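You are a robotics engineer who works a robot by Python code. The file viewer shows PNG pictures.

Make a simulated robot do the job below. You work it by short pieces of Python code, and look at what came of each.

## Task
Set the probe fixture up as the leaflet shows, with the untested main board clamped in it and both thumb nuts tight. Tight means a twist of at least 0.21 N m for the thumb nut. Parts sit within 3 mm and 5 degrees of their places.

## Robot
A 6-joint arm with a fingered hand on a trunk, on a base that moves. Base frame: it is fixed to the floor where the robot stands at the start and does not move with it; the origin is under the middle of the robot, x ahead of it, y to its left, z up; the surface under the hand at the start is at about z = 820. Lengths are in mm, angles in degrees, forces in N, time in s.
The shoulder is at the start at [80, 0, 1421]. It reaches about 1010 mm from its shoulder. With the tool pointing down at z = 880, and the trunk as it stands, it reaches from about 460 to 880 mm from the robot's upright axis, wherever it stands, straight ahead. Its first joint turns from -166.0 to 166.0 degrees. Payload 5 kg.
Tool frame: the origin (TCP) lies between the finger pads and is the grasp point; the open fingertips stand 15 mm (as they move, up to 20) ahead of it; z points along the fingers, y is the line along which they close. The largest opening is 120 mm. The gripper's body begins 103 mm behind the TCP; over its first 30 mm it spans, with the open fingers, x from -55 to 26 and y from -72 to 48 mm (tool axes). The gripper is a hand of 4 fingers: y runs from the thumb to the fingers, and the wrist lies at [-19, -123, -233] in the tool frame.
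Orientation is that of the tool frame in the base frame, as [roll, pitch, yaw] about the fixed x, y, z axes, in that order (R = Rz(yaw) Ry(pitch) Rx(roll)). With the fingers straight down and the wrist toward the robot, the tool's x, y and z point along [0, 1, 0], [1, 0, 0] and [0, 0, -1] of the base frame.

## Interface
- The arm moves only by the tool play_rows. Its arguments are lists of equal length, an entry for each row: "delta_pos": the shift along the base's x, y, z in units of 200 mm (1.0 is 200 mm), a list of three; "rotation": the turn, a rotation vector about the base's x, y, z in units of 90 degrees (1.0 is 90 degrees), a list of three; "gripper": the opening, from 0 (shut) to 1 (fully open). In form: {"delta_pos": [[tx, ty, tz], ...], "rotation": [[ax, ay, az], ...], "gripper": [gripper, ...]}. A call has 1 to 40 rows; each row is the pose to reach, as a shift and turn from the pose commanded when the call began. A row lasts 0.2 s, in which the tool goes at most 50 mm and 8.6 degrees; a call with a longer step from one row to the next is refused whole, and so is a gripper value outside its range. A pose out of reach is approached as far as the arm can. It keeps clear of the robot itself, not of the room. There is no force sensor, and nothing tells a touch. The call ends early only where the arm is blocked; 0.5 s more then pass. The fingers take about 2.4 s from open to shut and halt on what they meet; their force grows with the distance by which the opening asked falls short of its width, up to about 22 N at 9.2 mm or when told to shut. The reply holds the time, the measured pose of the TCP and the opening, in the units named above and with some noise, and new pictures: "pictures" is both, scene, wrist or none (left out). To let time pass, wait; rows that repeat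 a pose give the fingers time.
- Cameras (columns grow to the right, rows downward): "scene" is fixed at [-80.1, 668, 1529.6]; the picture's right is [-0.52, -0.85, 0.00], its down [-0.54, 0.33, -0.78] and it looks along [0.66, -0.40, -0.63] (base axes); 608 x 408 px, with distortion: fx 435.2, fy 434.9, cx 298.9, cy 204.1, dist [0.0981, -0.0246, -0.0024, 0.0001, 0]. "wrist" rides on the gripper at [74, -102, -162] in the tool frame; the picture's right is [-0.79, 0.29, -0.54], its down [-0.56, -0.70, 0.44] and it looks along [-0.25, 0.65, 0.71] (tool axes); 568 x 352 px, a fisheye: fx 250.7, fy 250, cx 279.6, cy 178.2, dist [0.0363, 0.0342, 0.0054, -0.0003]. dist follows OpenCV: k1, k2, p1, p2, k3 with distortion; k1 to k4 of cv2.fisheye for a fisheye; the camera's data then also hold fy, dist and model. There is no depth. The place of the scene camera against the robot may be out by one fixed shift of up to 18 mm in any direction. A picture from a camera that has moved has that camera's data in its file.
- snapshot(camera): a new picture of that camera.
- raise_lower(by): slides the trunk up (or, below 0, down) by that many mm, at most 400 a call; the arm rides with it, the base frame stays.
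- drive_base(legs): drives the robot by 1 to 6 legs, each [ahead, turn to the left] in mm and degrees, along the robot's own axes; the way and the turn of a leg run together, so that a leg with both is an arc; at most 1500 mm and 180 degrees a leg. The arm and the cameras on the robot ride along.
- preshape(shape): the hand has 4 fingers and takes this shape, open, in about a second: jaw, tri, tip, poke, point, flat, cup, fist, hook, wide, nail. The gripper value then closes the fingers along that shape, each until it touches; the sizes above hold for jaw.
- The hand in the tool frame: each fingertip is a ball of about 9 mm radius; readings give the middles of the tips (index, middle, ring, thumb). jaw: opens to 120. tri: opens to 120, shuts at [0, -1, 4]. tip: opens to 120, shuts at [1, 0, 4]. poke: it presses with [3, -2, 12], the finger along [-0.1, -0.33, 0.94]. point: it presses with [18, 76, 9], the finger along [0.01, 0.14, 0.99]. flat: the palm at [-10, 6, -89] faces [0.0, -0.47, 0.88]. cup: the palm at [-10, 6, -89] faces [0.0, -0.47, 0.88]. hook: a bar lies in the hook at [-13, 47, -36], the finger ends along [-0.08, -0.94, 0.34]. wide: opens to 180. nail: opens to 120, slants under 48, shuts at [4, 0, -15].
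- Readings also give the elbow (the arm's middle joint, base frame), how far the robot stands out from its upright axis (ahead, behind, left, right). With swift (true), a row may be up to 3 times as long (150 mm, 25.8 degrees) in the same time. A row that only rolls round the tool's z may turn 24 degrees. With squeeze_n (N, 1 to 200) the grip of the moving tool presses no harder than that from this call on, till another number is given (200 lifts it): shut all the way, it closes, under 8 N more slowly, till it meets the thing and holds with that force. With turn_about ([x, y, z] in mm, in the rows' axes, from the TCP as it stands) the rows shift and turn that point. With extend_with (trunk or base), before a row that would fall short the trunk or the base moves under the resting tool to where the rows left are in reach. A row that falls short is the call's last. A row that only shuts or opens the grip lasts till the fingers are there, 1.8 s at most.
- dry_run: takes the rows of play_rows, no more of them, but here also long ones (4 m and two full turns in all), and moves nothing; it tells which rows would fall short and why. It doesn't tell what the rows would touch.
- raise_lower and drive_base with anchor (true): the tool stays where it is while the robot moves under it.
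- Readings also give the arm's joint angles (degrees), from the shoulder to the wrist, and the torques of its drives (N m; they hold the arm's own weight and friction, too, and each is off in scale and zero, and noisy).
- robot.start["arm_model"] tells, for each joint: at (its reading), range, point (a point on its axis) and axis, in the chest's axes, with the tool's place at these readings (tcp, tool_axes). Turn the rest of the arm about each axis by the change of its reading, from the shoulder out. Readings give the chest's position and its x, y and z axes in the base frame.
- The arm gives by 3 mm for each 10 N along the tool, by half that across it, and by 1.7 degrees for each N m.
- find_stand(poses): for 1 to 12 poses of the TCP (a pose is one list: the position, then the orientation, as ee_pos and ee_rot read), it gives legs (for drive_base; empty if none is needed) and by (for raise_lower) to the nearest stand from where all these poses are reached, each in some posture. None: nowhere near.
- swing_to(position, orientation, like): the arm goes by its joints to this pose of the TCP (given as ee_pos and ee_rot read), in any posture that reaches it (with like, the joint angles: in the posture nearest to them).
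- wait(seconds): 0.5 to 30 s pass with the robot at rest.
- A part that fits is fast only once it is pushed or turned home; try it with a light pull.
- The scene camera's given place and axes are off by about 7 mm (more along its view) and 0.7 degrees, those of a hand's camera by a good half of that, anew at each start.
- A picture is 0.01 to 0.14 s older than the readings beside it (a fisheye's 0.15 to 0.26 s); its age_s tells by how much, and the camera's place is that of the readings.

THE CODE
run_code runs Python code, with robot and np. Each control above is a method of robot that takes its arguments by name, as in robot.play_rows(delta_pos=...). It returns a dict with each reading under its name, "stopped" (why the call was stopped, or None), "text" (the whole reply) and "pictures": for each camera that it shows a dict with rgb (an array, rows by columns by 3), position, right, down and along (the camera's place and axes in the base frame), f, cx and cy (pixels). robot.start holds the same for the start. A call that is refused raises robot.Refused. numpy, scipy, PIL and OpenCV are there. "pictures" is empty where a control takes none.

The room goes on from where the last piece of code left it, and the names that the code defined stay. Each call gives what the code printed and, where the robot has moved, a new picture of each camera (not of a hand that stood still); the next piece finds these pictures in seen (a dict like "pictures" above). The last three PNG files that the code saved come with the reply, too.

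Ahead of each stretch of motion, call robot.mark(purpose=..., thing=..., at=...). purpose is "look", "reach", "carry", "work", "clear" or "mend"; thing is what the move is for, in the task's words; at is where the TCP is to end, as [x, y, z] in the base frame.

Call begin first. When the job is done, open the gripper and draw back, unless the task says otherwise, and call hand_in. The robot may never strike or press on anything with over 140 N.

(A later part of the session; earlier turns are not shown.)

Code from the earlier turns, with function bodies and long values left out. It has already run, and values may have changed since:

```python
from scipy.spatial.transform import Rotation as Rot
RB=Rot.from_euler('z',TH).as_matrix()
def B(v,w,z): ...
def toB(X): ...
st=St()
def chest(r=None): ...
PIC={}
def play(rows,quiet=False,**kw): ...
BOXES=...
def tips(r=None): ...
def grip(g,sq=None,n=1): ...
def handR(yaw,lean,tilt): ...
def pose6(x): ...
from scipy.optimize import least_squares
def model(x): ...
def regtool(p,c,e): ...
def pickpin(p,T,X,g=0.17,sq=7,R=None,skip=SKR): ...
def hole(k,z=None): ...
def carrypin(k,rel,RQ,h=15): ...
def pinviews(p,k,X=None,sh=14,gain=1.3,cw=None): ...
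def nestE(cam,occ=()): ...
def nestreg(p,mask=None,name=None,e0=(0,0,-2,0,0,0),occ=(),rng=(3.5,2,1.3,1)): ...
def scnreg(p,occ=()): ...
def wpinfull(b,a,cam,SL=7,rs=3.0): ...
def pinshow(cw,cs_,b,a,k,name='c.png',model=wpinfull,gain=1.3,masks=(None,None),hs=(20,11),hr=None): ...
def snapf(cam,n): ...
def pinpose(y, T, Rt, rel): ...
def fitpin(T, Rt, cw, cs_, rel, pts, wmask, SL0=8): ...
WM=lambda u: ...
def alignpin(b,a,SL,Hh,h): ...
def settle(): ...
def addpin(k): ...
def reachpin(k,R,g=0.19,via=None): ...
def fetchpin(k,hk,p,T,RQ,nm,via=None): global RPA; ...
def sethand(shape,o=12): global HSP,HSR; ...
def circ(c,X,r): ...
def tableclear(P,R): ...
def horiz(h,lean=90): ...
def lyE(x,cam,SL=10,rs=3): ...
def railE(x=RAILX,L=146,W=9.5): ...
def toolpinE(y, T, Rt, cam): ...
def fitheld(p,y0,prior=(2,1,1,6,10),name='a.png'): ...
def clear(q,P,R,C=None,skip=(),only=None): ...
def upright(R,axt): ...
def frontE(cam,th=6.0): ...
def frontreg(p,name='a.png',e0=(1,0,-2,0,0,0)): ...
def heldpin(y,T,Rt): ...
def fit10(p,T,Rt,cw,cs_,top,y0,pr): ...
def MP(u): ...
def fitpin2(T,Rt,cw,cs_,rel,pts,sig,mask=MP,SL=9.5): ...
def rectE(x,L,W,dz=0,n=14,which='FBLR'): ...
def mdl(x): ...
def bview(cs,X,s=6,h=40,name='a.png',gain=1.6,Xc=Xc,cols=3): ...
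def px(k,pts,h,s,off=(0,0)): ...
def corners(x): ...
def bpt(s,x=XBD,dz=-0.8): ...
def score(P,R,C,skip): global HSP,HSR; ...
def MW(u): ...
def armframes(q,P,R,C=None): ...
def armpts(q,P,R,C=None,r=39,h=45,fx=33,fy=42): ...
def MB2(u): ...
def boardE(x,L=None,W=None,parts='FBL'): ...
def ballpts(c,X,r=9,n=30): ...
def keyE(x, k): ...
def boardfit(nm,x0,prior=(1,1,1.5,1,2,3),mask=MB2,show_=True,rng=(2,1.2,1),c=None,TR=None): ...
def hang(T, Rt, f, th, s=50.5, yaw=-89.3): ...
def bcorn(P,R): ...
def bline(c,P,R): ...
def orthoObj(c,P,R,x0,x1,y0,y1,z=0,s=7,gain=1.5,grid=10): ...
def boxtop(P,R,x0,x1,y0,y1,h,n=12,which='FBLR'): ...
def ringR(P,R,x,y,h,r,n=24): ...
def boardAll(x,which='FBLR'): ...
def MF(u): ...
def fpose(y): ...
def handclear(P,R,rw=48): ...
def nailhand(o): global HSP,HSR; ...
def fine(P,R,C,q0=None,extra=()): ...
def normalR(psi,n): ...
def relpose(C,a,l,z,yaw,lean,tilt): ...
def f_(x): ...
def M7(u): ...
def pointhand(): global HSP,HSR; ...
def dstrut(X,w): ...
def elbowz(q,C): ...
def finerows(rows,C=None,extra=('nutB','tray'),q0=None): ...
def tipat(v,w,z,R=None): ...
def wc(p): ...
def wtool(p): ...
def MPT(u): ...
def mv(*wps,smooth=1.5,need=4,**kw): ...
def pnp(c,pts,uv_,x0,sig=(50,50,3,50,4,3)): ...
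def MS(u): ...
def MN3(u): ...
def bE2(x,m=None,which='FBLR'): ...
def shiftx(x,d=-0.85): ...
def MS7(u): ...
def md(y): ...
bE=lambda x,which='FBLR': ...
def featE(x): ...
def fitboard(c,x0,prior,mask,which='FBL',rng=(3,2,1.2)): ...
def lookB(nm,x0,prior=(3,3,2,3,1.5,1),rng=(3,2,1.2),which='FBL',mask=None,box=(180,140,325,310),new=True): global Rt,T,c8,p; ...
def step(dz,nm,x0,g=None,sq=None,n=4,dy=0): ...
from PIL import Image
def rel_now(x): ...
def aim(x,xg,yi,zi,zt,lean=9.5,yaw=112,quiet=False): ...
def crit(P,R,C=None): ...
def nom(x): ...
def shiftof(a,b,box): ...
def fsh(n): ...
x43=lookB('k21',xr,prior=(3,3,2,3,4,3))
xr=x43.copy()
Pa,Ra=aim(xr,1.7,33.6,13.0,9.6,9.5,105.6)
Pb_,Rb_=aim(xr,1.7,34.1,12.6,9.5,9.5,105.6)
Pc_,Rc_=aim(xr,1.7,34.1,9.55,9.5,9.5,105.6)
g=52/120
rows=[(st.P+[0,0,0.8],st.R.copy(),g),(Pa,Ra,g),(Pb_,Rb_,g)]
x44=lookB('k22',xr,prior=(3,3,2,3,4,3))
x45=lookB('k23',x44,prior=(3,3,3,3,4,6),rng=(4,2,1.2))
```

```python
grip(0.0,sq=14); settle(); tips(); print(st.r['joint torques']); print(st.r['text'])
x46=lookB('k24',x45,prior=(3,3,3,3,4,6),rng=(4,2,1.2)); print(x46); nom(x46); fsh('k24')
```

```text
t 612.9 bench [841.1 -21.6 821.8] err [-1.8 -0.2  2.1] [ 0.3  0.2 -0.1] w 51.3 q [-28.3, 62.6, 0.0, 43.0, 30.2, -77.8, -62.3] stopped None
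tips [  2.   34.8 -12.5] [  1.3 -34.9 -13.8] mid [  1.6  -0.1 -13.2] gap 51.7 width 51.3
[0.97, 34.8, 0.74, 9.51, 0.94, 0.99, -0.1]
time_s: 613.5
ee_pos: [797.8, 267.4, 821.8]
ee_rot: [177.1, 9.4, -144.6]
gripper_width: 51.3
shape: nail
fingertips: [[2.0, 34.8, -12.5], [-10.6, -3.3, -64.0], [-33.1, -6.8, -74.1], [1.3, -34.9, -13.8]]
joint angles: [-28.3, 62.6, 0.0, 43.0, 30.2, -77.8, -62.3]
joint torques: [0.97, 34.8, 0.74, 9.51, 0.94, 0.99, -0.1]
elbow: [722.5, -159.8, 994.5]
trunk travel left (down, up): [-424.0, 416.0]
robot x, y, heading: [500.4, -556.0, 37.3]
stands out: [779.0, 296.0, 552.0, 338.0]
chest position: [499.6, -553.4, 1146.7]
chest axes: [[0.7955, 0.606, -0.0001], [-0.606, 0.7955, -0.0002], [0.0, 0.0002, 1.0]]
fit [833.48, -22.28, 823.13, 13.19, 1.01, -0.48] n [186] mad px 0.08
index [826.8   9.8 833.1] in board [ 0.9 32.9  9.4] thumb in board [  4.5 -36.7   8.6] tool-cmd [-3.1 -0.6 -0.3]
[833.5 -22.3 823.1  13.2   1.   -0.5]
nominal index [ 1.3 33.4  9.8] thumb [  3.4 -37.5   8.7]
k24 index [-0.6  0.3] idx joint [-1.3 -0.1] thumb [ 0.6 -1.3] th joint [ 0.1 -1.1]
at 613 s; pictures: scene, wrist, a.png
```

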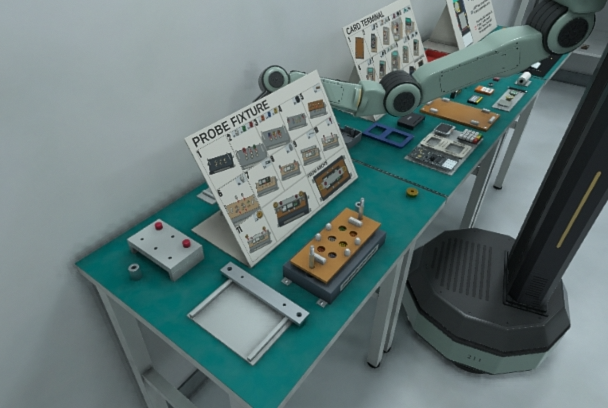

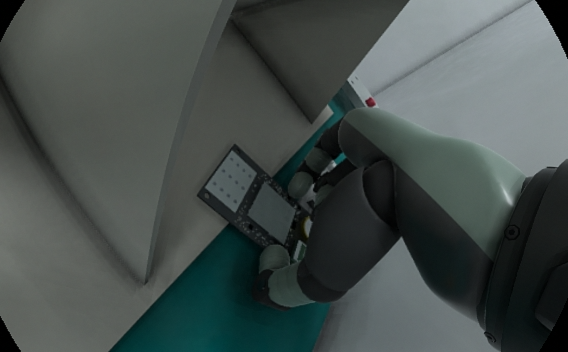

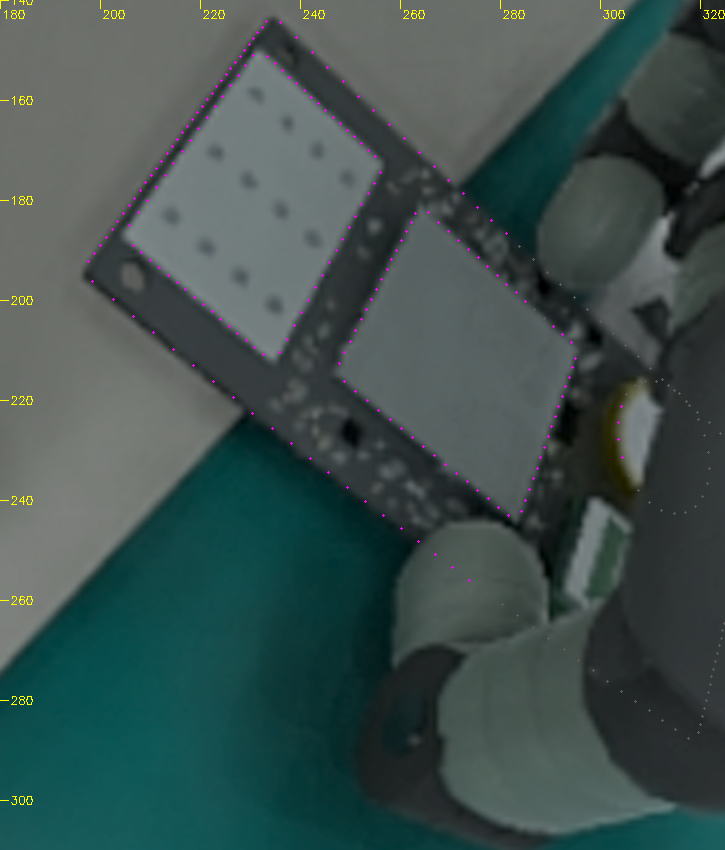

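```python
def tiltabout(pt,deg,dP=np.zeros(3),n=3):
    # turn about the tool's x through the tool point pt
    P0,R0=st.P.copy(),st.R.copy(); rows=[]
    for i in range(1,n+1):
        R=R0@Rot.from_euler('x',deg*i/n,degrees=True).as_matrix(); rows.append((P0+R0@pt-R@pt+np.array(dP)*i/n,R,st.g))
    return rows
rows=tiltabout(np.array([2,-30,-4.]),0.95); finerows(rows); play(rows,squeeze_n=12); settle(); tips(); print(st.r['joint torques'])
x47=lookB('k25',x46,prior=(3,3,3,3,4,6),rng=(4,2,1.2)); print(x47); nom(x47); fsh('k25')
```

```text
fine: worst (6.4, 'leaf', -242, 1002) row 2 of 3 lowest elbow 999 q end [-28.  64.   0.  41.  29. -77. -63.]
t 614.2 bench [841.1 -21.6 822.1] err [-1.9 -0.2  2.9] [0.1 0.2 0.1] w 51.5 q [-28.5, 63.5, 0.0, 41.6, 29.3, -77.9, -62.2] stopped None
tips [  2.   34.2 -12.3] [  1.3 -34.9 -13.8] mid [  1.6  -0.3 -13.1] gap 51.1 width 51.3
[1.48, 33.89, 0.54, 9.65, 0.84, 0.96, -0.12]
fit [834.71, -23.91, 823.2, 13.47, 1.2, -0.38] n [191] mad px 0.08
index [827.9   8.6 832.4] in board [ 1.  33.3  8.5] thumb in board [  4.3 -35.7   9.5] tool-cmd [-2.1 -1.5  0.4]
[834.7 -23.9 823.2  13.5   1.2  -0.4]
nominal index [ 1.4 34.5  9.1] thumb [  3.2 -36.4   9.6]
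k25 index [-0.1  0.5] idx joint [-1.3  0.1] thumb [-0.1 -0.8] th joint [-0.1 -0.7]
at 615 s; pictures: scene, wrist, a.png
```

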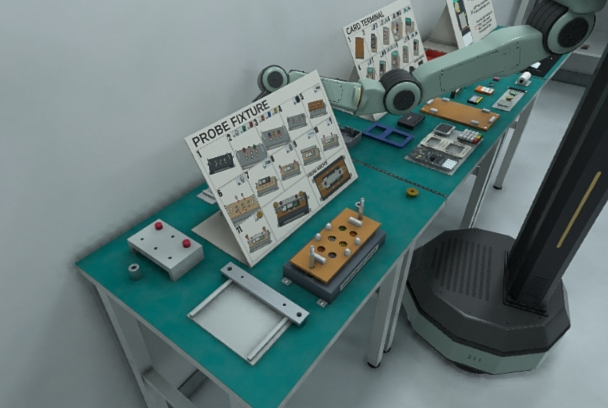

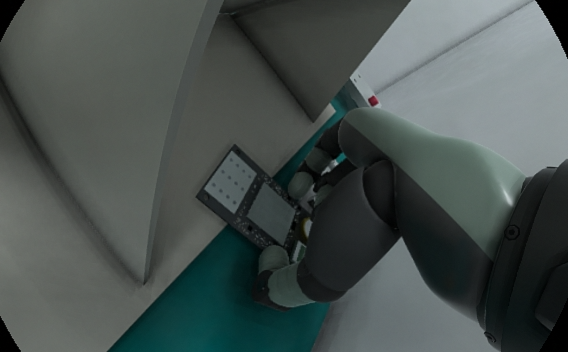

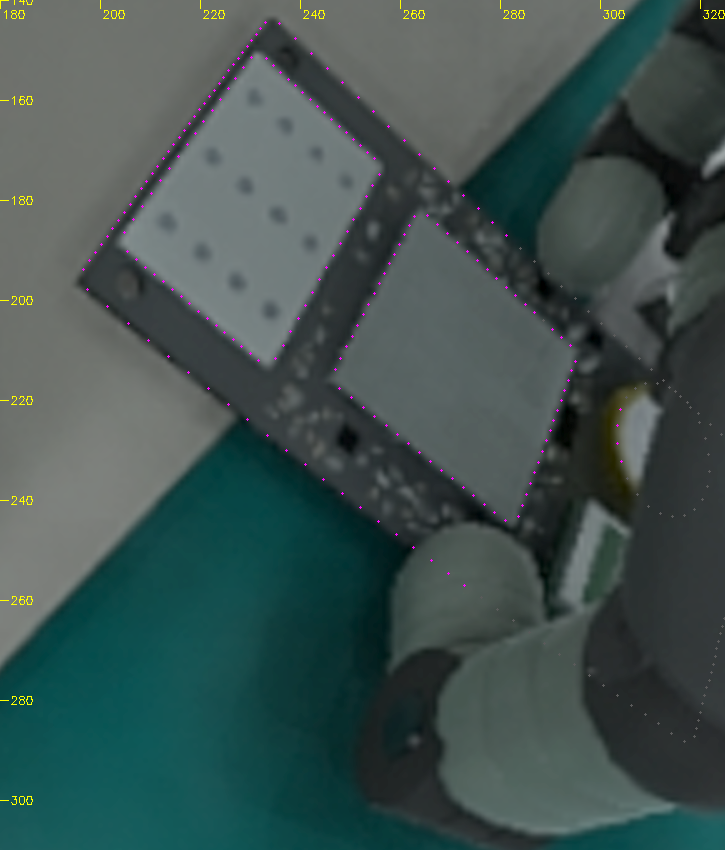

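```python
def ypl(R):
    f=lambda u: Rot.from_matrix(handR(*u)@R.T).as_rotvec()
    y=np.degrees(np.arctan2(*(RB.T@R[:,1])[[1,0]])); return least_squares(f,[y,0,0]).x.round(1)
ks=list(PIC.keys()); 
for k in ks[-75:-25]:
    q=PIC[k]
    try: r=q['r']; print(k,r['time_s'],r['shape'],toB(q['cmd'][0]).round(1),ypl(q['cmd'][1]),'w',r['gripper_width'],'base',toB(np.array(r['chest position'])).round(0),r['robot x, y, heading'][2],np.round(r['joint angles']),r['joint torques'][1])
    except Exception as e: print(k,e)
print(BOXES)
```

```text
16.0 base [  -4.   69. 1373.] 73.4 [ 29.  27.   0.  81. -35. -93.  64.] 23.67
M2 406.9 nail [658.  301.1 857.3] [47.  0.  0.] w 52.1 base [  -4.   69. 1373.] 73.4 [ 46.  26.   0.  82.  23. -79. -39.] 23.58
M3 409.2 nail [675.4 319.  858.5] [47.  0.  0.] w 101.1 base [  -4.   69. 1373.] 73.4 [ 45.  29.   0.  77.  23. -77. -38.] 24.51
M4 412.6 nail [682.9 323.3 866.9] [ 45.   0. -20.] w 101.1 base [  -4.   69. 1373.] 73.4 [ 49.  20.   0.  83.  39. -60. -47.] 21.07
M5 415.7 nail [683.9 324.5 864.8] [ 45.  -0. -20.] w 98.3 base [  -4.   69. 1374.] 73.4 [ 49.  20.   0.  83.  38. -60. -47.] 21.44
M6 422.4 nail [658.6 297.4 832.4] [-49.4   0.    0. ] w 19.0 base [  -4.   69. 1374.] 73.4 [ 28.  30.   0.  72. -36. -90.  71.] 24.33
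M7 424.7 nail [658.6 298.4 814.4] [-48.    0.   -1.5] w 8.7 base [  -4.   69. 1374.] 73.4 [ 28.  29.   0.  69. -37. -87.  72.] 23.78
M8 426.3 nail [658.6 298.4 828.4] [-48.    0.   -1.5] w 5.5 base [  -4.   69. 1374.] 73.4 [ 28.  29.   0.  72. -37. -88.  71.] 24.74
M9 430.1 nail [652.1 294.8 851.6] [-48.    0.   -1.5] w 5.5 base [  -4.   69. 1240.] 73.4 [  28.   34.    0.   90.  -39. -107.   56.] 25.18
M10 437.8 nail [460.5  94.1 906.4] [121.6  93.8  10.6] w 5.5 base [  -4.   69. 1240.] 73.4 [  98.   -4.    0.  114.   97. -100. -161.] 8.54
M11 440.0 nail [461.1  95.2 892. ] [121.6  93.8  10.6] w 5.5 base [  -4.   69. 1240.] 73.4 [  98.   -5.    0.  112.   97. -100. -163.] 8.61
M12 440.8 nail [461.3  95.  889.3] [121.6  93.8  10.6] w 5.5 base [  -4.   69. 1240.] 73.4 [  98.   -5.    0.  112.   97. -100. -164.] 8.01
M13 444.5 nail [461.3  95.  917.3] [121.6  93.8  10.6] w 21.1 base [  -4.   69. 1240.] 73.4 [  98.   -4.    0.  116.   98. -100. -159.] 8.37
Z0 444.5 nail [461.3  95.  917.3] [121.6  93.8  10.6] w 21.1 base [  -4.   69. 1240.] 73.4 [  98.   -4.    0.  116.   98. -100. -159.] 8.37
PC1 452.5 nail [830.6 311.2 878.2] [ 3.  0. -2.] w 21.1 base [  -3.   70. 1370.] 73.4 [ 40.  49.   0.  43.  -8. -54.  12.] 31.84
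PC2 455.4 nail [830.4 311.3 854.7] [ 3. -0. -2.] w 6.8 base [  -3.   70. 1370.] 73.4 [ 40.  50.   0.  37.  -8. -49.  13.] 32.01
PC3 457.4 nail [830.4 311.3 880.7] [ 3.  0. -2.] w 5.3 base [  -3.   70. 1370.] 73.4 [ 40.  49.   0.  43.  -8. -54.  12.] 32.37
PC4 462.2 nail [529.3  88.  885.9] [27.  0. -2.] w 5.3 base [  -3.   70. 1370.] 73.4 [ 71.   7.   0. 115.  26. -92. -37.] 14.7
PC5 464.0 nail [528.6  88.  876.1] [27. -0. -2.] w 5.3 base [  -3.   70. 1370.] 73.4 [ 71.   6.   0. 114.  26. -90. -38.] 14.78
PC6 468.2 nail [528.7  88.1 897.1] [27. -0. -2.] w 21.7 base [  -3.   70. 1370.] 73.4 [ 71.   8.   0. 116.  26. -93. -36.] 15.38
PD1 472.6 nail [783.7 264.8 879.4] [-43.   0.  -2.] w 21.7 base [  -3.   70. 1370.] 73.4 [ 35.  46.   0.  48. -34. -76.  64.] 30.35
PD2 475.5 nail [783.1 265.1 854.5] [-43.   0.  -2.] w 6.5 base [  -3.   70. 1370.] 73.4 [ 35.  47.   0.  44. -35. -72.  66.] 30.72
PD3 477.3 nail [783.1 265.1 880.5] [-43.   0.  -2.] w 5.8 base [  -3.   70. 1370.] 73.4 [ 35.  46.   0.  49. -34. -76.  64.] 31.23
PD4 482.5 nail [456.5  45.9 885.3] [22.  0. -2.] w 5.7 base [  -3.   70. 1370.] 73.4 [ 81.  -1.   0. 124.  28. -94. -40.] 10.88
PD5 484.1 nail [456.2  46.2 876.3] [22.  0. -2.] w 5.7 base [  -3.   70. 1370.] 73.4 [ 81.  -2.   0. 123.  28. -93. -40.] 10.57
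PD6 488.5 nail [456.2  46.3 915.1] [22.  0. -2.] w 20.1 base [  -3.   70. 1370.] 73.4 [ 81.   1.   0. 127.  29. -99. -37.] 11.8
BD1 497.3 tip [770. 275. 935.] [-4. 47. -2.] w 114.4 base [  -5.   69. 1205.] 73.4 [ 27.  55.   0.  60. -54. -89.   1.] 32.43
BD2 500.3 tip [862.8 128.6 862.8] [-4. 47. -2.] w 74.3 base [  -4.   69. 1205.] 73.4 [ 40.  62.   0.  33. -52. -67.   9.] 34.56
BD3 503.0 tip [865.3 110.6 835.5] [-4.  47.  -1.6] w 74.3 base [  -4.   69. 1205.] 73.4 [ 42.  62.   0.  28. -54. -63.  12.] 35.03
BD4 505.0 tip [865.8 110.6 834.7] [-4.  47.  -1.6] w 53.6 base [  -4.   69. 1205.] 73.4 [ 42.  62.   0.  27. -54. -62.  12.] 34.53
BD5 506.9 tip [864.8 112.6 848.7] [-4.  47.  -1.6] w 53.6 base [  -4.   69. 1205.] 73.4 [ 42.  62.   0.  31. -53. -64.  10.] 34.91
BD6 509.2 tip [863.8 114.6 878.7] [-4.  47.  -1.6] w 0.0 base [  -4.   69. 1205.] 73.4 [ 42.  61.   0.  37. -51. -68.   5.] 34.72
BE1 518.5 tip [ 257.4  572.2 1070. ] [ 83.4   5.  -18. ] w 0.0 base [  -3.   70. 1345.] 73.4 [   1.   15.    0.  140.   23. -103.  -17.] 15.86
BE2 539.3 point [ 791.6 -440.1 1069.3] [ 47.3   4.9 -17.7] w 115.2 base [ 281. -691. 1345.] 37.3 [   1.   15.    0.  140.   23. -103.  -17.] 15.72
BE3 544.8 point [ 858.2 -157.5  863.9] [ 95.   5. -13.] w 115.2 base [ 281. -692. 1191.] 37.3 [-16.  43.   0.  78.  40. -89. -52.] 28.58
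BE4 548.2 point [854.2   7.2 815.4] [ 95.   5. -13.] w 115.2 base [ 281. -692. 1191.] 37.3 [-27.  61.   0.  33.  39. -61. -62.] 34.47
BE5 550.7 point [847.2 -36.8 815.2] [ 95.   5. -13.] w 115.2 base [ 281. -692. 1191.] 37.3 [-25.  52.   0.  53.  38. -70. -57.] 32.92
BE6 553.3 point [841.7 -90.8 815.7] [ 95.   5. -13.] w 0.0 base [ 281. -692. 1191.] 37.3 [-22.  44.   0.  67.  38. -78. -55.] 29.8
BE7 555.5 point [874.4 -66.8 844.5] [ 82.  12. -12.] w 0.0 base [ 281. -692. 1191.] 37.3 [-26.  46.   0.  70.  23. -71. -43.] 30.64
BF1 562.0 nail [846.4 -32.6 834.3] [112.    9.5  -1.5] w 64.3 base [ 281. -691. 1147.] 37.3 [-27.  66.   0.  39.  32. -82. -69.] 34.89
BF2 563.8 nail [847.  -30.5 823.8] [112.    9.5  -1.5] w 57.8 base [ 280. -691. 1147.] 37.3 [-27.  66.   0.  37.  32. -80. -70.] 33.93
BF3 565.4 nail [847.  -30.5 818.8] [112.    9.5  -1.5] w 54.1 base [ 280. -692. 1147.] 37.3 [-27.  66.   0.  36.  32. -79. -70.] 31.51
BF4 567.7 nail [846.  -31.5 833.8] [112.    9.5  -1.5] w 43.8 base [ 281. -691. 1147.] 37.3 [-27.  66.   0.  39.  32. -81. -69.] 35.37
BF5 569.9 nail [846.  -31.5 833.8] [112.    9.5  -1.5] w 0.0 base [ 281. -691. 1147.] 37.3 [-27.  66.   0.  39.  32. -81. -69.] 35.16
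BF6 571.4 nail [844.  -31.2 831.8] [112.    9.5  -1.5] w 53.8 base [ 281. -691. 1147.] 37.3 [-27.  66.   0.  40.  32. -81. -68.] 35.34
BF7 573.2 nail [844.1 -31.4 820.8] [112.    9.5  -2.1] w 53.8 base [ 281. -691. 1147.] 37.3 [-27.  65.   0.  39.  33. -80. -70.] 34.39
BF8 574.7 nail [844.1 -31.4 814.8] [112.    9.5  -2.1] w 51.7 base [ 280. -692. 1146.] 37.3 [-27.  65.   0.  38.  33. -80. -70.] 30.55
BF9 575.9 nail [843.5 -30.  814.8] [112.    9.5  -2.1] w 51.7 base [ 280. -693. 1146.] 37.3 [-27.  65.   0.  38.  33. -80. -70.] 29.81
BG1 577.3 nail [843.9 -30.9 818.3] [112.    9.5  -2.1] w 51.8 base [ 280. -692. 1146.] 37.3 [-27.  65.   0.  38.  33. -80. -70.] 32.4
{'base': ([430, -39, 820], [553, 181, 853.5]), 'rack': ([712, 247, 820], [856, 336, 860]), 'plate': ([436, 228, 820], [623, 378, 831]), 'tray': ([735, -400, 820], [925, -305, 848]), 'greyB': ([773, 360, 820], [795, 382, 850]), 'pin4': ([np.float64(734.4553385080242), np.float64(261.88947928844766), 850], [np.float64(747.2553385080241), np.float64(274.6894792884476), 873]), 'pin5': ([np.float64(824.895246618705), np.float64(263.8764470973913), 850], [np.float64(837.6952466187049), np.float64(276.67644709739125), 873]), 'greyA': ([525, -100, 820], [545, -80, 850]), 'nutA': ([451, -253, 820], [483, -221, 834]), 'nutB': ([850, -187, 820], [883, -154, 834]), 'neigh': ([420, -1120, 820], [745, -365, 875]), 'bar': ([439, 230, 820], [653, 265, 839.5]), 'nest': ([444, -37, 860], [538, 176, 873.5]), 'stopL': ([474, 132, 873], [505, 146, 884]), 'stopR': ([477, -6, 873], [507, 8, 884]), 'wpBR': ([np.float64(522.3896360137524), np.float64(45.44550413553783), 872], [np.float64(532.3896360137524), np.float64(55.44550413553783), 888.5]), 'wpFL': ([np.float64(448.0703639862475), np.float64(83.87449586446215), 872], [np.float64(458.0703639862475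), np.float64(93.87449586446215), 888.5]), 'wpBL': ([np.float64(521.595807929492), np.float64(85.33760657414888), 872], [np.float64(531.595807929492), np.float64(95.33760657414888), 888.5]), 'wpFR': ([np.float64(448.8641920705078), np.float64(43.98239342585108), 872], [np.float64(458.8641920705078), np.float64(53.98239342585108), 888.5]), 'standB': ([841, -2, 819], [894, 115, 833])}
at 615 s; pictures: none, as the robot has not moved
```

```python
P0=st.P.copy(); R1=handR(104,9.5,-2.6); d=pose6(x47)[1][:,1].copy(); d[2]=0; d/=np.linalg.norm(d)
rows=[(P0+[0,0,0.8]-0.3*d,st.R.copy(),55/120),(P0+[0,0,3.5]-0.6*d,R1,57/120),(P0+[0,0,7.5]-0.6*d,R1,57/120),(P0+[0,0,7.5]-0.6*d,R1,57/120),(P0+[0,0,7]-0.6*d,R1,44/120)]
finerows(rows); play(rows,squeeze_n=6); settle(); tips(); print(st.r['joint torques'])
x48=lookB('k26',x47,prior=(3,3,3,3,4,6),rng=(4,2,1.2)); print(x48)
```

```text
fine: worst (6.4, 'leaf', -242, 1002) row 0 of 5 lowest elbow 993 q end [-28.  63.   0.  44.  29. -78. -61.]
t 617.2 bench [840.7 -23.3 827.7] err [-2.5 -1.3  1.5] [0.  0.2 0. ] w 43.2 q [-28.4, 62.2, 0.0, 45.0, 29.2, -78.6, -60.1] stopped None
tips [  2.9  31.3 -14.5] [  2.3 -31.9 -15.7] mid [  2.6  -0.3 -15.1] gap 45.2 width 43.7
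[1.07, 34.71, 0.51, 8.92, 0.93, 1.04, -0.06]
fit [835.89, -22.69, 821.58, 13.09, 1.56, -0.14] n [186] mad px 0.07
index [828.6   5.6 839.6] in board [-0.7 29.6 17.2] thumb in board [  1.3 -33.5  17.2] tool-cmd [-2.  -0.8 -1.9]
[835.9 -22.7 821.6  13.1   1.6  -0.1]
at 618 s; pictures: scene, wrist, a.png
```

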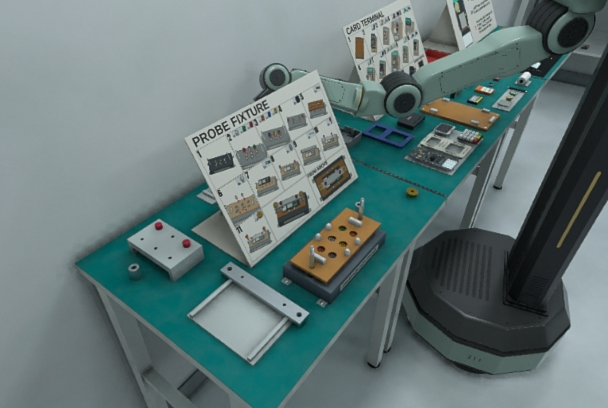

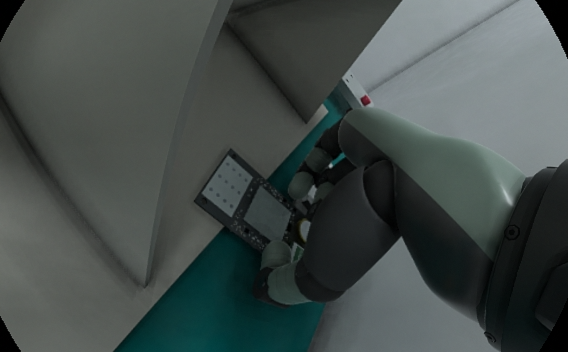

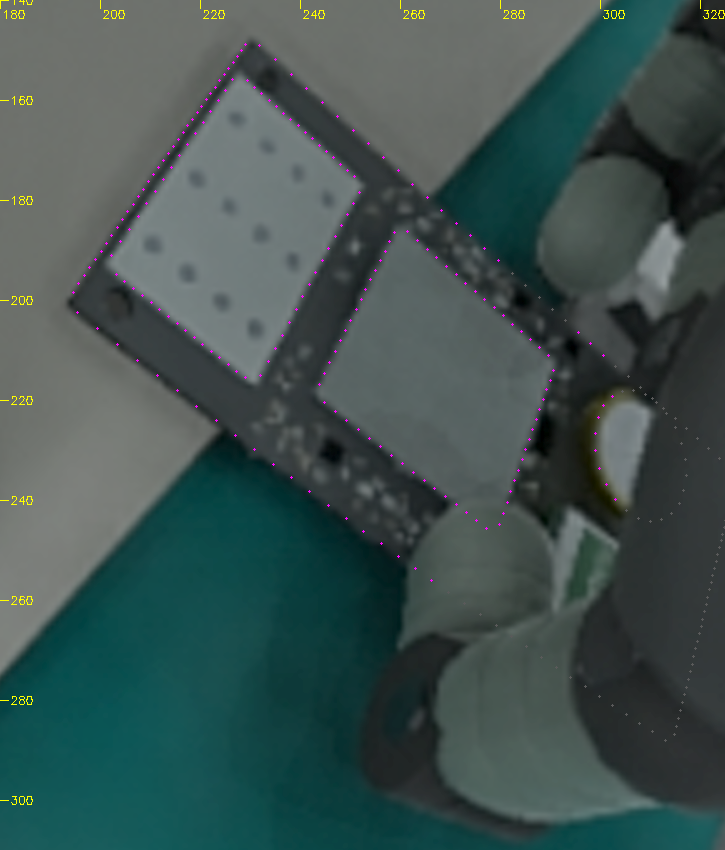

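```python
P0=st.P.copy()
mv(dict(P=P0+np.array([0,0,-5.4])+0.4*d,v=2.0),smooth=1.0); settle(); print(st.r['joint torques'])
x49=lookB('k27',x48,prior=(3,3,2,3,4,3)); print(x49)
def fsh2(a,n): print(n,'index',shiftof(a,n,(293,170,315,194)),'thumb',shiftof(a,n,(260,246,290,268)))
fsh2('k26','k27')
grip(0.2,sq=6); settle(); tips(); print(st.r['joint torques'])
x50=lookB('k28',x49,prior=(3,3,3,3,4,6),rng=(4,2,1.2)); print(x50)
```

```text
fine: worst (7.7, 'leaf', -243, 994) row 0 of 4 lowest elbow 993 q end [-28.  62.   0.  43.  29. -77. -61.]
t 618.8 bench [840.2 -22.3 821.3] err [-2.9 -0.7  0.5] [0.  0.2 0. ] w 43.7 q [-28.5, 62.1, 0.0, 44.3, 29.3, -77.9, -60.5] stopped None
[1.51, 34.09, 0.59, 9.24, 0.97, 0.98, -0.09]
fit [836.08, -23.42, 822.63, 13.02, 1.68, -0.31] n [186] mad px 0.07
index [828.6   5.6 835.4] in board [-0.7 30.3 11.9] thumb in board [  1.3 -32.9  11.9] tool-cmd [-1.9 -1.1 -0.8]
[836.1 -23.4 822.6  13.    1.7  -0.3]
k27 index [0.1 0. ] thumb [ 0.2 -0. ]
t 620.8 bench [840.3 -22.4 821.3] err [-2.8 -0.7  0.5] [0.  0.2 0. ] w 23.5 q [-28.5, 62.1, 0.0, 44.3, 29.3, -77.9, -60.5] stopped None
tips [  3.6  20.8 -14.7] [  1.8 -22.6 -16.7] mid [  2.7  -0.9 -15.7] gap 25.5 width 24.2
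[1.38, 33.86, 0.66, 9.01, 0.74, 0.85, -0.09]
fit [835.94, -24.46, 822.9, 16.75, 3.35, 1.5] n [118] mad px 0.1
index [830.4  -4.8 835.3] in board [ 0.1 21.1 11.2] thumb in board [ -0.3 -22.3  13.9] tool-cmd [-2.  -1.1 -0.4]
[835.9 -24.5 822.9  16.7   3.4   1.5]
at 621 s; pictures: scene, wrist, a.png
```

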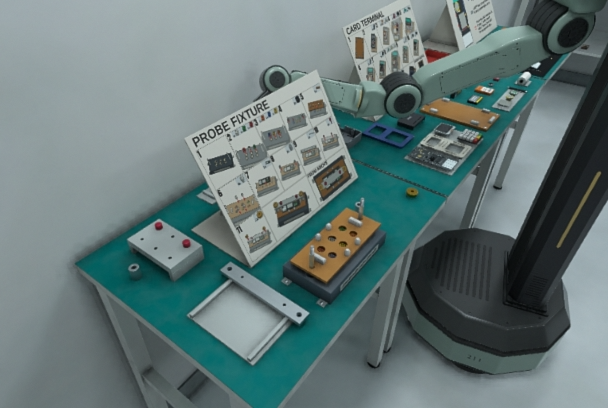

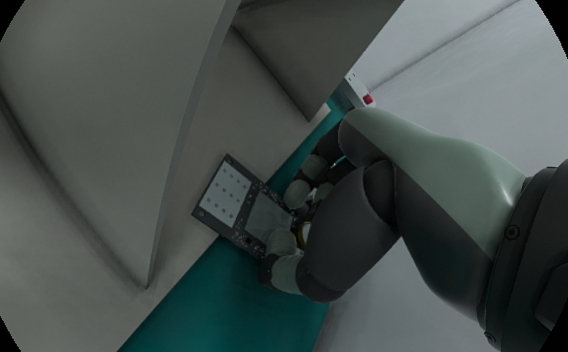

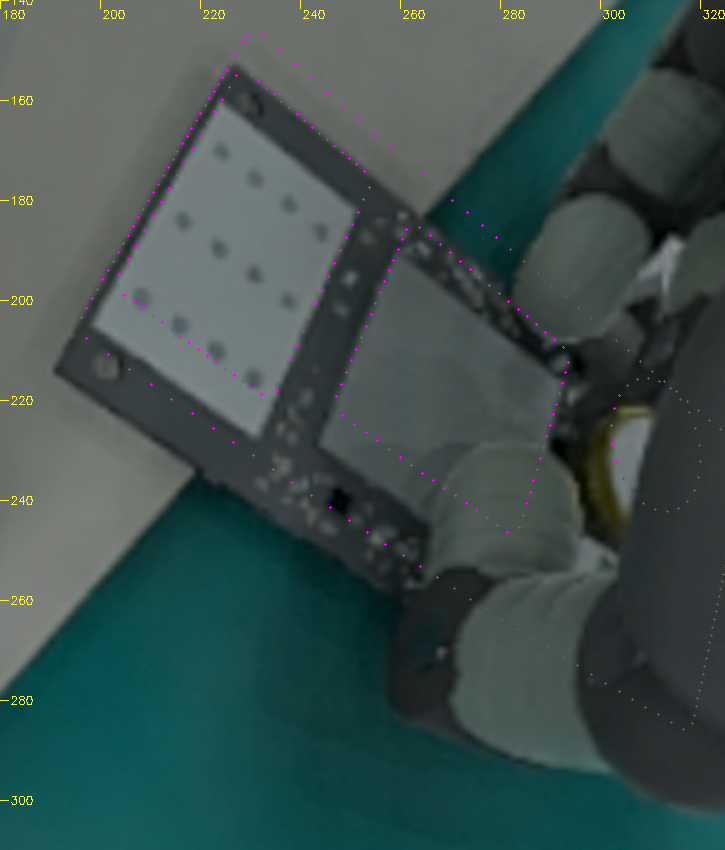

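```python
x0=np.array([837.5,-30,822.3,16.5,3,0.5])
x50=lookB('k28',x0,prior=(5,5,3,5,4,4),rng=(4,3,2,1.2),new=False); print(x50)
print(toB(bcorn(*pose6(x50))).round(1))
```

```text
fit [838.09, -30.14, 822.43, 16.55, 1.86, 0.08] n [169] mad px 0.07
index [830.4  -4.8 835.3] in board [-0.2 26.9 12. ] thumb in board [ -0.3 -16.5  13.6] tool-cmd [-2.  -1.1 -0.4]
[838.1 -30.1 822.4  16.5   1.9   0.1]
[[767.6 -19.8 823.5]
 [784.6 -77.3 821.5]
 [908.6 -40.5 821.4]
 [891.5  17.  823.3]
 [767.6 -19.8 823.5]]
at 621 s; pictures: a.png
```

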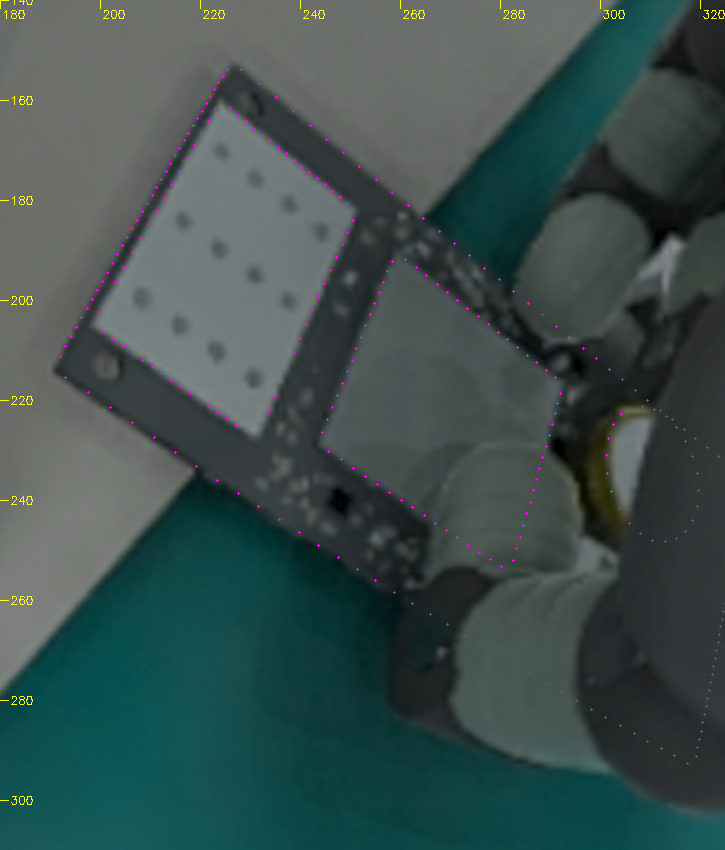

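```python
FI=np.array([3.1,30.4,-14.6]); FT=np.array([2.2,-31.2,-16.0])
xr=x50.copy(); xr[2]+=0.1; xr[4]=1.55; xr[5]=-0.2
Pa,Ra=aim(xr,-0.5,29.3,14.2,13.8,9.5,107.2); Pb_,Rb_=aim(xr,-0.5,29.3,11.2,10.7,9.5,107.2)
g=42/120
rows=[(st.P+[0,0,1.8],st.R.copy(),0.27),((st.P+Pa)/2+[0,0,1.2],Ra,g),(Pa,Ra,g),(Pa,Ra,g),((Pa+Pb_)/2,Rb_,g),(Pb_,Rb_,g)]
finerows(rows); play(rows); settle(); tips(); print(st.r['joint torques'])
x51=lookB('k29',xr,prior=(3,3,2,3,4,3)); print(x51); nom(x51)
```

```text
aim [844.5 -28.2 822.3] [-3.2]
aim [844.5 -28.1 819.2] [-3.3]
fine: worst (8.3, 'leaf', -243, 994) row 0 of 6 lowest elbow 994 q end [-27.  63.   0.  42.  32. -78. -65.]
t 622.9 bench [841.5 -28.4 820. ] err [-3.  -0.3  0.8] [ 0.1  0.  -0.3] w 41.6 q [-27.5, 62.0, 0.0, 44.1, 31.5, -79.0, -64.2] stopped None
tips [  2.9  29.6 -14.5] [  3.2 -31.5 -16.7] mid [  3.   -0.9 -15.6] gap 43.1 width 41.6
[1.09, 33.91, 0.4, 8.5, 0.87, 0.82, -0.05]
fit [837.24, -29.41, 822.93, 16.46, 2.09, 0.14] n [180] mad px 0.08
index [828.4  -2.8 834.5] in board [-0.9 28.4 10.5] thumb in board [ -0.6 -32.7  11.2] tool-cmd [-2.5 -0.5 -0.3]
[837.2 -29.4 822.9  16.5   2.1   0.1]
nominal index [-1.2 29.2 10.6] thumb [  0.5 -32.4  10.7]
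at 623 s; pictures: scene, wrist, a.png
```

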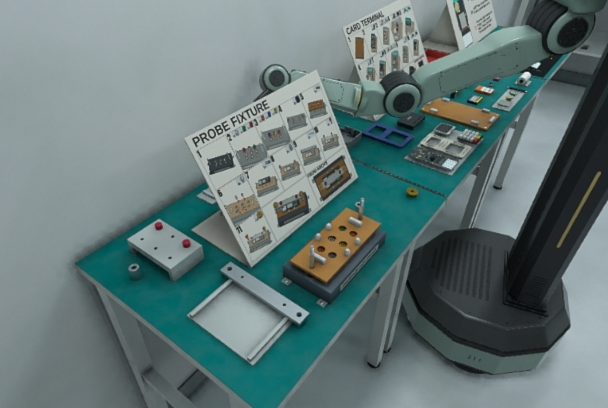

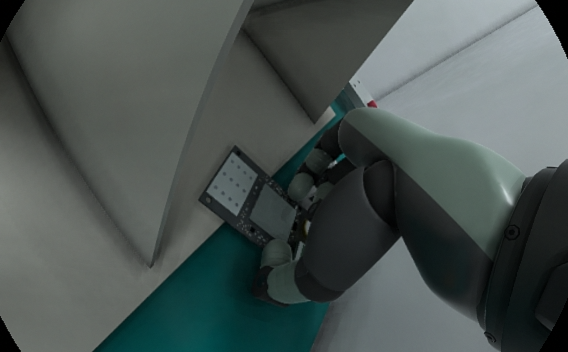

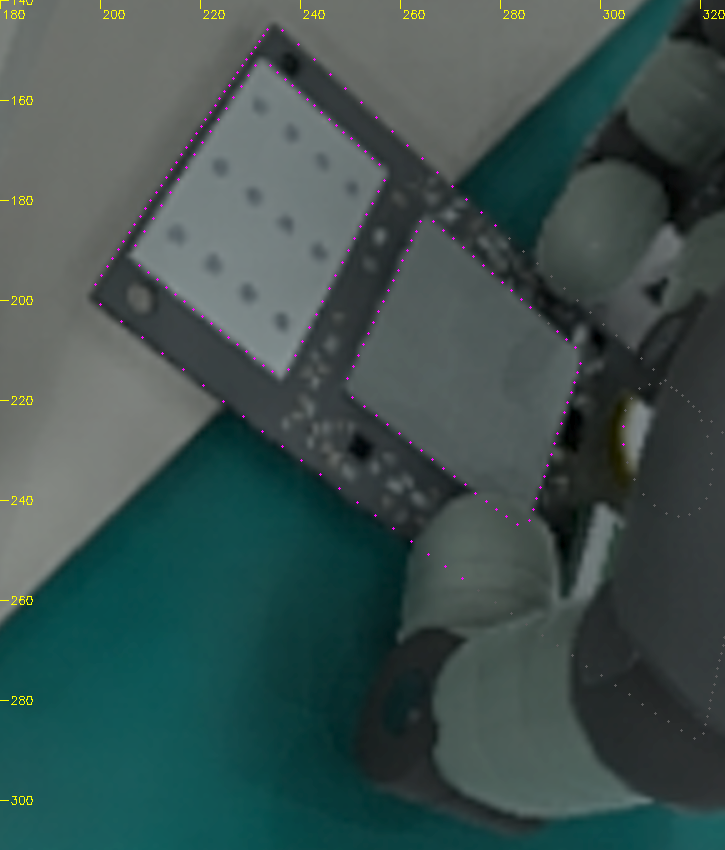

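```python
grip(0.22,sq=6); settle(); tips(); print(st.r['joint torques'])
x52=lookB('k30',x51,prior=(3,3,3,3,4,6),rng=(4,2,1.2)); print(x52)
```

```text
t 624.1 bench [841.3 -28.2 819.9] err [-3.2 -0.1  0.7] [ 0.1  0.  -0.3] w 32.7 q [-27.5, 62.0, 0.0, 44.0, 31.5, -79.0, -64.2] stopped None
tips [  3.8  23.2 -14.9] [  3.2 -25.6 -15.7] mid [  3.5  -1.2 -15.3] gap 30.8 width 29.0
[1.26, 33.89, 0.72, 9.3, 0.95, 0.82, -0.07]
fit [837.4, -29.56, 822.96, 16.22, 1.61, -0.12] n [177] mad px 0.07
index [829.3  -9.  834.4] in board [-2.  22.4 10.8] thumb in board [ -0.6 -26.4  10.2] tool-cmd [-2.6 -0.3 -0.2]
[837.4 -29.6 823.   16.2   1.6  -0.1]
at 625 s; pictures: scene, wrist, a.png
```

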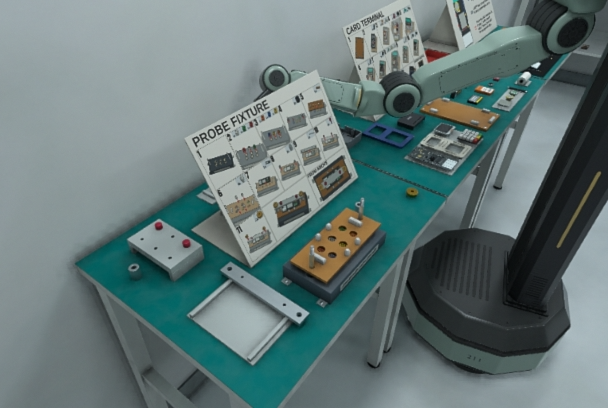

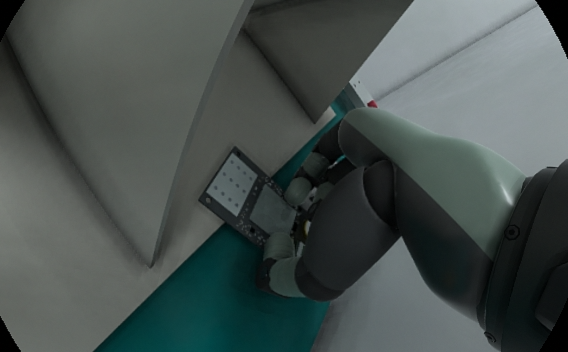

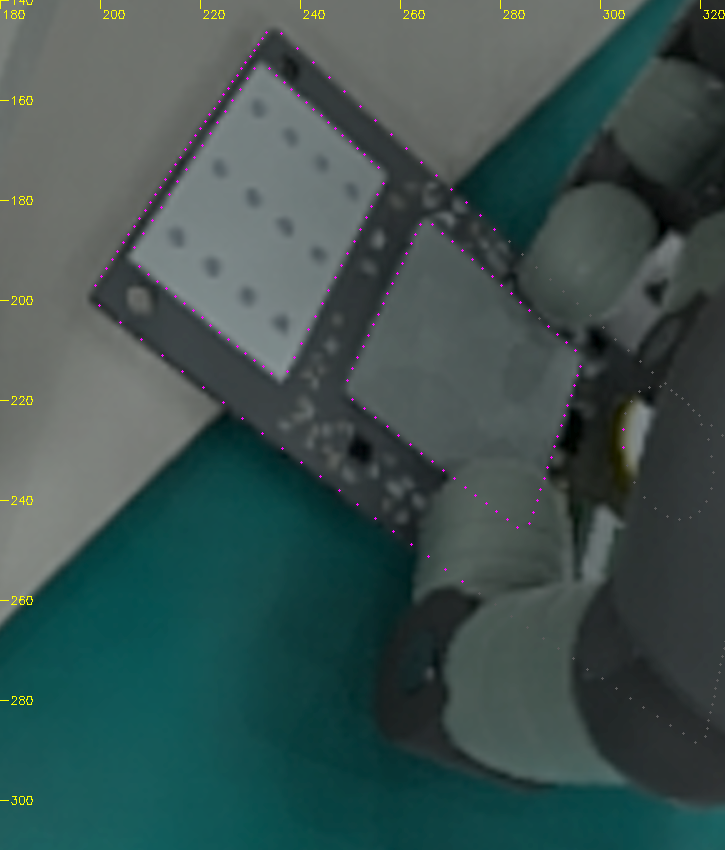

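```python
x53=step(2.0,'k31',x52,g=0.15,sq=7); print(x53)
```

```text
t 625.8 bench [842.3 -28.5 822.9] err [-2.3 -0.4  1.7] [ 0.1  0.  -0.3] w 27.3 q [-27.5, 62.1, 0.0, 44.2, 31.5, -79.2, -64.0] stopped None
tips [  4.4  23.  -14. ] [  3.2 -25.  -15.7] mid [  3.8  -1.  -14.8] gap 30.0 width 27.3
[1.18, 33.87, 0.36, 9.01, 0.98, 0.9, -0.09]
fit [837.71, -30.38, 822.83, 18.28, -1.07, -0.66] n [180] mad px 0.08
index [829.2  -9.3 834.6] in board [-1.3 22.4 12.2] thumb in board [ -1.2 -25.6  10.4] tool-cmd [-2.3 -0.4 -1. ]
[837.7 -30.4 822.8  18.3  -1.1  -0.7]
at 626 s; pictures: scene, wrist, a.png
```

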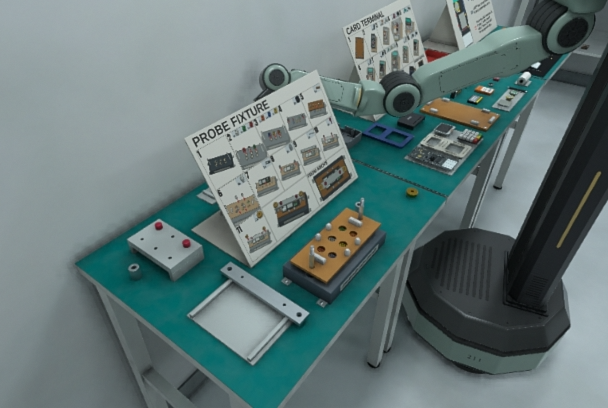

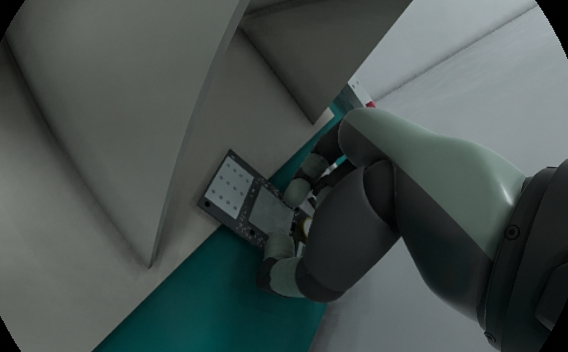

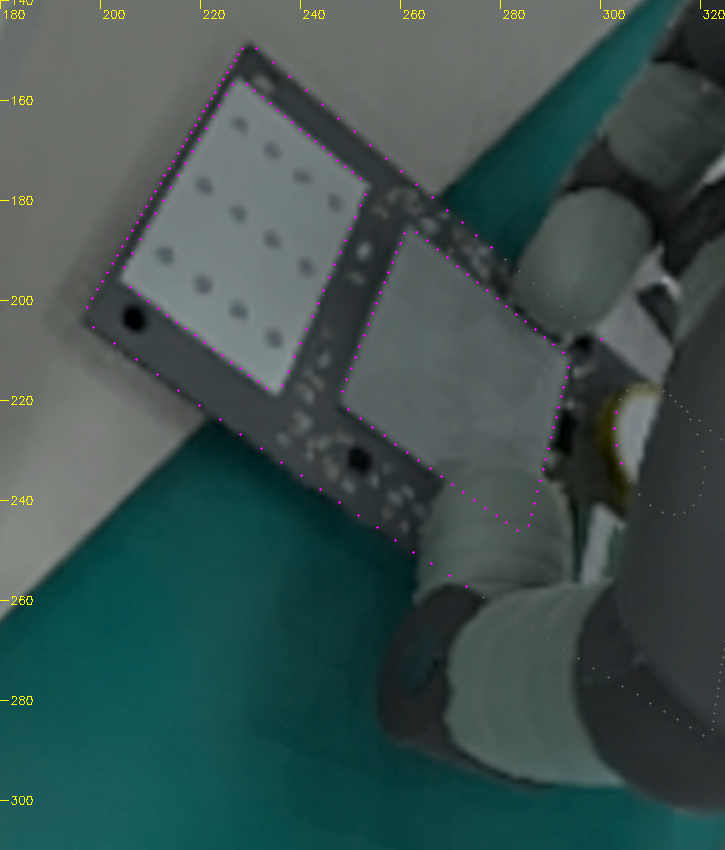

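```python
Pb,Rb=pose6(x52); cell=Pb+Rb@[34.8,13,5]; print('cell',toB(cell))
C0=chest()
for dw in (0,-25,-50):
  for yw in (40,50,60,70,80,90,100):
    out=[]
    for dz in (-60,0,60):
      for ln in (0,6,12):
        R=handR(yw,ln,-3); P=cell+B(0,dw,4)-B(0,0,0)-R@[3.5,-1,-15.3]
        C=C0.copy(); C[2,3]+=dz
        a=fine(P,R,C,q0=np.array(st.r['joint angles']),extra=('nutB','tray')); out.append('%4d%s'%(a[0],a[1][0]))
    print(dw,yw,' '.join(out))
```

```text
cell [867.2  -7.5 828.4]
0 40  -27r  -11r  -13l  -19r  -10l  -13l  -11r  -10l  -13l
0 50  -21r  -27r  -12r  -29r  -19r  -12l  -28r  -11r  -12l
0 60   -6r  -21r  -29r  -13r  -29r  -21r  -20r  -29r  -13r
0 70    0l   -6r  -20r    0l  -13r  -27r   -7r  -21r  -30r
0 80    7w   -1s   -4r    5l   -1s  -11r  -50r   -8r  -19r
0 90  -55r    7s   -9s  -61r    3l   -9s  -71r  -56r   -9s
0 100  -76r  -57r   13l  -81r  -63r    4l  -92r  -73r  -56r
-25 40  -27r  -23r  -13l  -31r  -15r  -13l  -24r  -10l  -13l
-25 50  -10r  -26r  -24r  -16r  -31r  -16r  -23r  -25r  -12l
-25 60    0l  -10r  -25r    0l  -16r  -31r   -5r  -22r  -26r
-25 70   -8s   -7s   -8r   -8s   -7s  -15r   -8s   -7s  -21r
-25 80    6s  -10s  -16s    6s  -10s  -16s    6s  -10s  -16s
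-25 90    0w   15s    4s    0w   15s    4s  -52r   13l    4l
-25 100  -59r   -1w   20w  -64r   -1w   20w  -75r  -56r   14l
-50 40  -18r  -31r  -18r  -23r  -26r  -13l  -28r  -20r  -13l
-50 50   -1l  -17r  -32r   -5r  -22r  -26r  -10r  -28r  -21r
-50 60  -16s   -9s  -16r  -16s   -9s  -21r  -16s  -10r  -26r
-50 70   -2s  -11s  -14s   -2s  -11s  -14s   -2s  -11s  -14s
-50 80    8w   10s    5s    8w   10s    4l    8w   10s    1l
-50 90    0w   20w   26s    0w   20w   23l    0w   20w   19l
-50 100  -22w   -1w   20w  -22w   -1w   20w  -59r    0w   20w
at 626 s; pictures: none, as the robot has not moved
```

```python
ims=[]
for nm,xx in (('BE7',None),('BF1',None),('BD2',None)):
    print(nm,[k for k in PIC[nm].keys()])
Image.fromarray(np.concatenate([np.clip(PIC[n]['rgb'].astype(float)*1.4,0,255).astype(np.uint8) for n in ('BD2','BE7')],0)).resize((1136,1408),Image.LANCZOS).save('b.png')
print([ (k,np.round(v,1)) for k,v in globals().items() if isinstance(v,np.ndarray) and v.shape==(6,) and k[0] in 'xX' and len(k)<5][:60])
```

```text
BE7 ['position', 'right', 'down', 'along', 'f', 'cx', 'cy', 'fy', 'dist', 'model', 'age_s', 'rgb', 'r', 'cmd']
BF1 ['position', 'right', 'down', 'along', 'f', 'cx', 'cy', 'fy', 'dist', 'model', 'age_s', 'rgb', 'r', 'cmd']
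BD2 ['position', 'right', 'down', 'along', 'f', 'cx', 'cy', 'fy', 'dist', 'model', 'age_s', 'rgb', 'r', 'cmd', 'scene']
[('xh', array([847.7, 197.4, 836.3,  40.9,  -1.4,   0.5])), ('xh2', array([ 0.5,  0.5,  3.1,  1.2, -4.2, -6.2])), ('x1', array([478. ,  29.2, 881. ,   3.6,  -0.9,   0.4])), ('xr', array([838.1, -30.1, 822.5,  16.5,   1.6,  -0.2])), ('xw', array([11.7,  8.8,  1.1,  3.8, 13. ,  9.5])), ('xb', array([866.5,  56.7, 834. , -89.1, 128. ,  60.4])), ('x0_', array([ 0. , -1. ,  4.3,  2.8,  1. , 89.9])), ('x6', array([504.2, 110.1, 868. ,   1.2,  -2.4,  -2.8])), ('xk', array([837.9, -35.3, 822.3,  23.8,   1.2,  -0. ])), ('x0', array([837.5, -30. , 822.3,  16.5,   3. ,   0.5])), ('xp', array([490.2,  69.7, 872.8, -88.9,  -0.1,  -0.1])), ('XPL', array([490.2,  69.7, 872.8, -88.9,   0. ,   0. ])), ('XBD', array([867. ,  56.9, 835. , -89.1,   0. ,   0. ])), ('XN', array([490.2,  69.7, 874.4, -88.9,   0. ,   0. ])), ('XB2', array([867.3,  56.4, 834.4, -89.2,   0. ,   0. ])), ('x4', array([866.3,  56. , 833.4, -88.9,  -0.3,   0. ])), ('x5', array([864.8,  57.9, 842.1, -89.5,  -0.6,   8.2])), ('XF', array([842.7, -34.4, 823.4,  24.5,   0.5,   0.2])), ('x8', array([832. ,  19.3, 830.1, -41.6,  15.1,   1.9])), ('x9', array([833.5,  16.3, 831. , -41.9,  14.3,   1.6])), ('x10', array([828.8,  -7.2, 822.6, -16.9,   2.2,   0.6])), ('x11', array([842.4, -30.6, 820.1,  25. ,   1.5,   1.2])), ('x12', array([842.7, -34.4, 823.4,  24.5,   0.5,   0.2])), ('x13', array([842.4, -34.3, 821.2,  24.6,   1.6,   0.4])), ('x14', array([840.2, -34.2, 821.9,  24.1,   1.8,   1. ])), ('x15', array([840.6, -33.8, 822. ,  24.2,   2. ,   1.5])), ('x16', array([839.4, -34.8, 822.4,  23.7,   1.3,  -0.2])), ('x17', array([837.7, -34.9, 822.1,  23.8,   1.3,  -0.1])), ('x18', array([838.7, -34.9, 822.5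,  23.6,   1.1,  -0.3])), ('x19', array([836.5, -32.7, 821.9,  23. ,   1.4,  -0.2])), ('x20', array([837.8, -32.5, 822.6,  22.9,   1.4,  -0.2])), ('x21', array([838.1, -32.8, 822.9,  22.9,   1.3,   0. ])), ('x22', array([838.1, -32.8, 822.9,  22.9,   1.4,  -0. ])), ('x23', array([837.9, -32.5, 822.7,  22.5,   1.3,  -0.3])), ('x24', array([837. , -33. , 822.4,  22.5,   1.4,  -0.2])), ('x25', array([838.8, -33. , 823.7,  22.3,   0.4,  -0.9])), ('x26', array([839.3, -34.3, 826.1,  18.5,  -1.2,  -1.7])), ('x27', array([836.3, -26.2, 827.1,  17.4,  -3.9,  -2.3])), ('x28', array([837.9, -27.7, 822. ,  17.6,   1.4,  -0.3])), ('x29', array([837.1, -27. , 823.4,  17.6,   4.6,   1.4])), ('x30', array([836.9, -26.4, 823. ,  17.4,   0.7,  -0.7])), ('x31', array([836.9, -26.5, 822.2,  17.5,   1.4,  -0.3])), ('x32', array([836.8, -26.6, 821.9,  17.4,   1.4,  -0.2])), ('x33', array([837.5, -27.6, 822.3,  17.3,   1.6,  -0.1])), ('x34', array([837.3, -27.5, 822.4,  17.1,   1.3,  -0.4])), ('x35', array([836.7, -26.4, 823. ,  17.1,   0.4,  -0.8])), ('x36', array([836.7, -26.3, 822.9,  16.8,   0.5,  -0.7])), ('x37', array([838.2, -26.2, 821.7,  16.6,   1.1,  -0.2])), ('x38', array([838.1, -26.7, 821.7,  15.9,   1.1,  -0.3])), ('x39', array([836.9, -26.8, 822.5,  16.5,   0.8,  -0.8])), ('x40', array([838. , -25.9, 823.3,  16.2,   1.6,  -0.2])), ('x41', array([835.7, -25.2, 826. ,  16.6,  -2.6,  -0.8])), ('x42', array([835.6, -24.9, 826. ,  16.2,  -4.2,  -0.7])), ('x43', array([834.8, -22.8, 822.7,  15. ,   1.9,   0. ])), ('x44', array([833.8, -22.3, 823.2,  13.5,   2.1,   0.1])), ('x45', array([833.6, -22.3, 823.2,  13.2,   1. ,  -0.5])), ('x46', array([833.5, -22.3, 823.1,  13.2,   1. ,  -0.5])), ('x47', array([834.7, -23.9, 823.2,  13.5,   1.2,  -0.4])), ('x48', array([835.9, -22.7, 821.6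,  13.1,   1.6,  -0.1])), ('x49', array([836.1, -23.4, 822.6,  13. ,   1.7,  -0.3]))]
at 626 s; pictures: b.png
```

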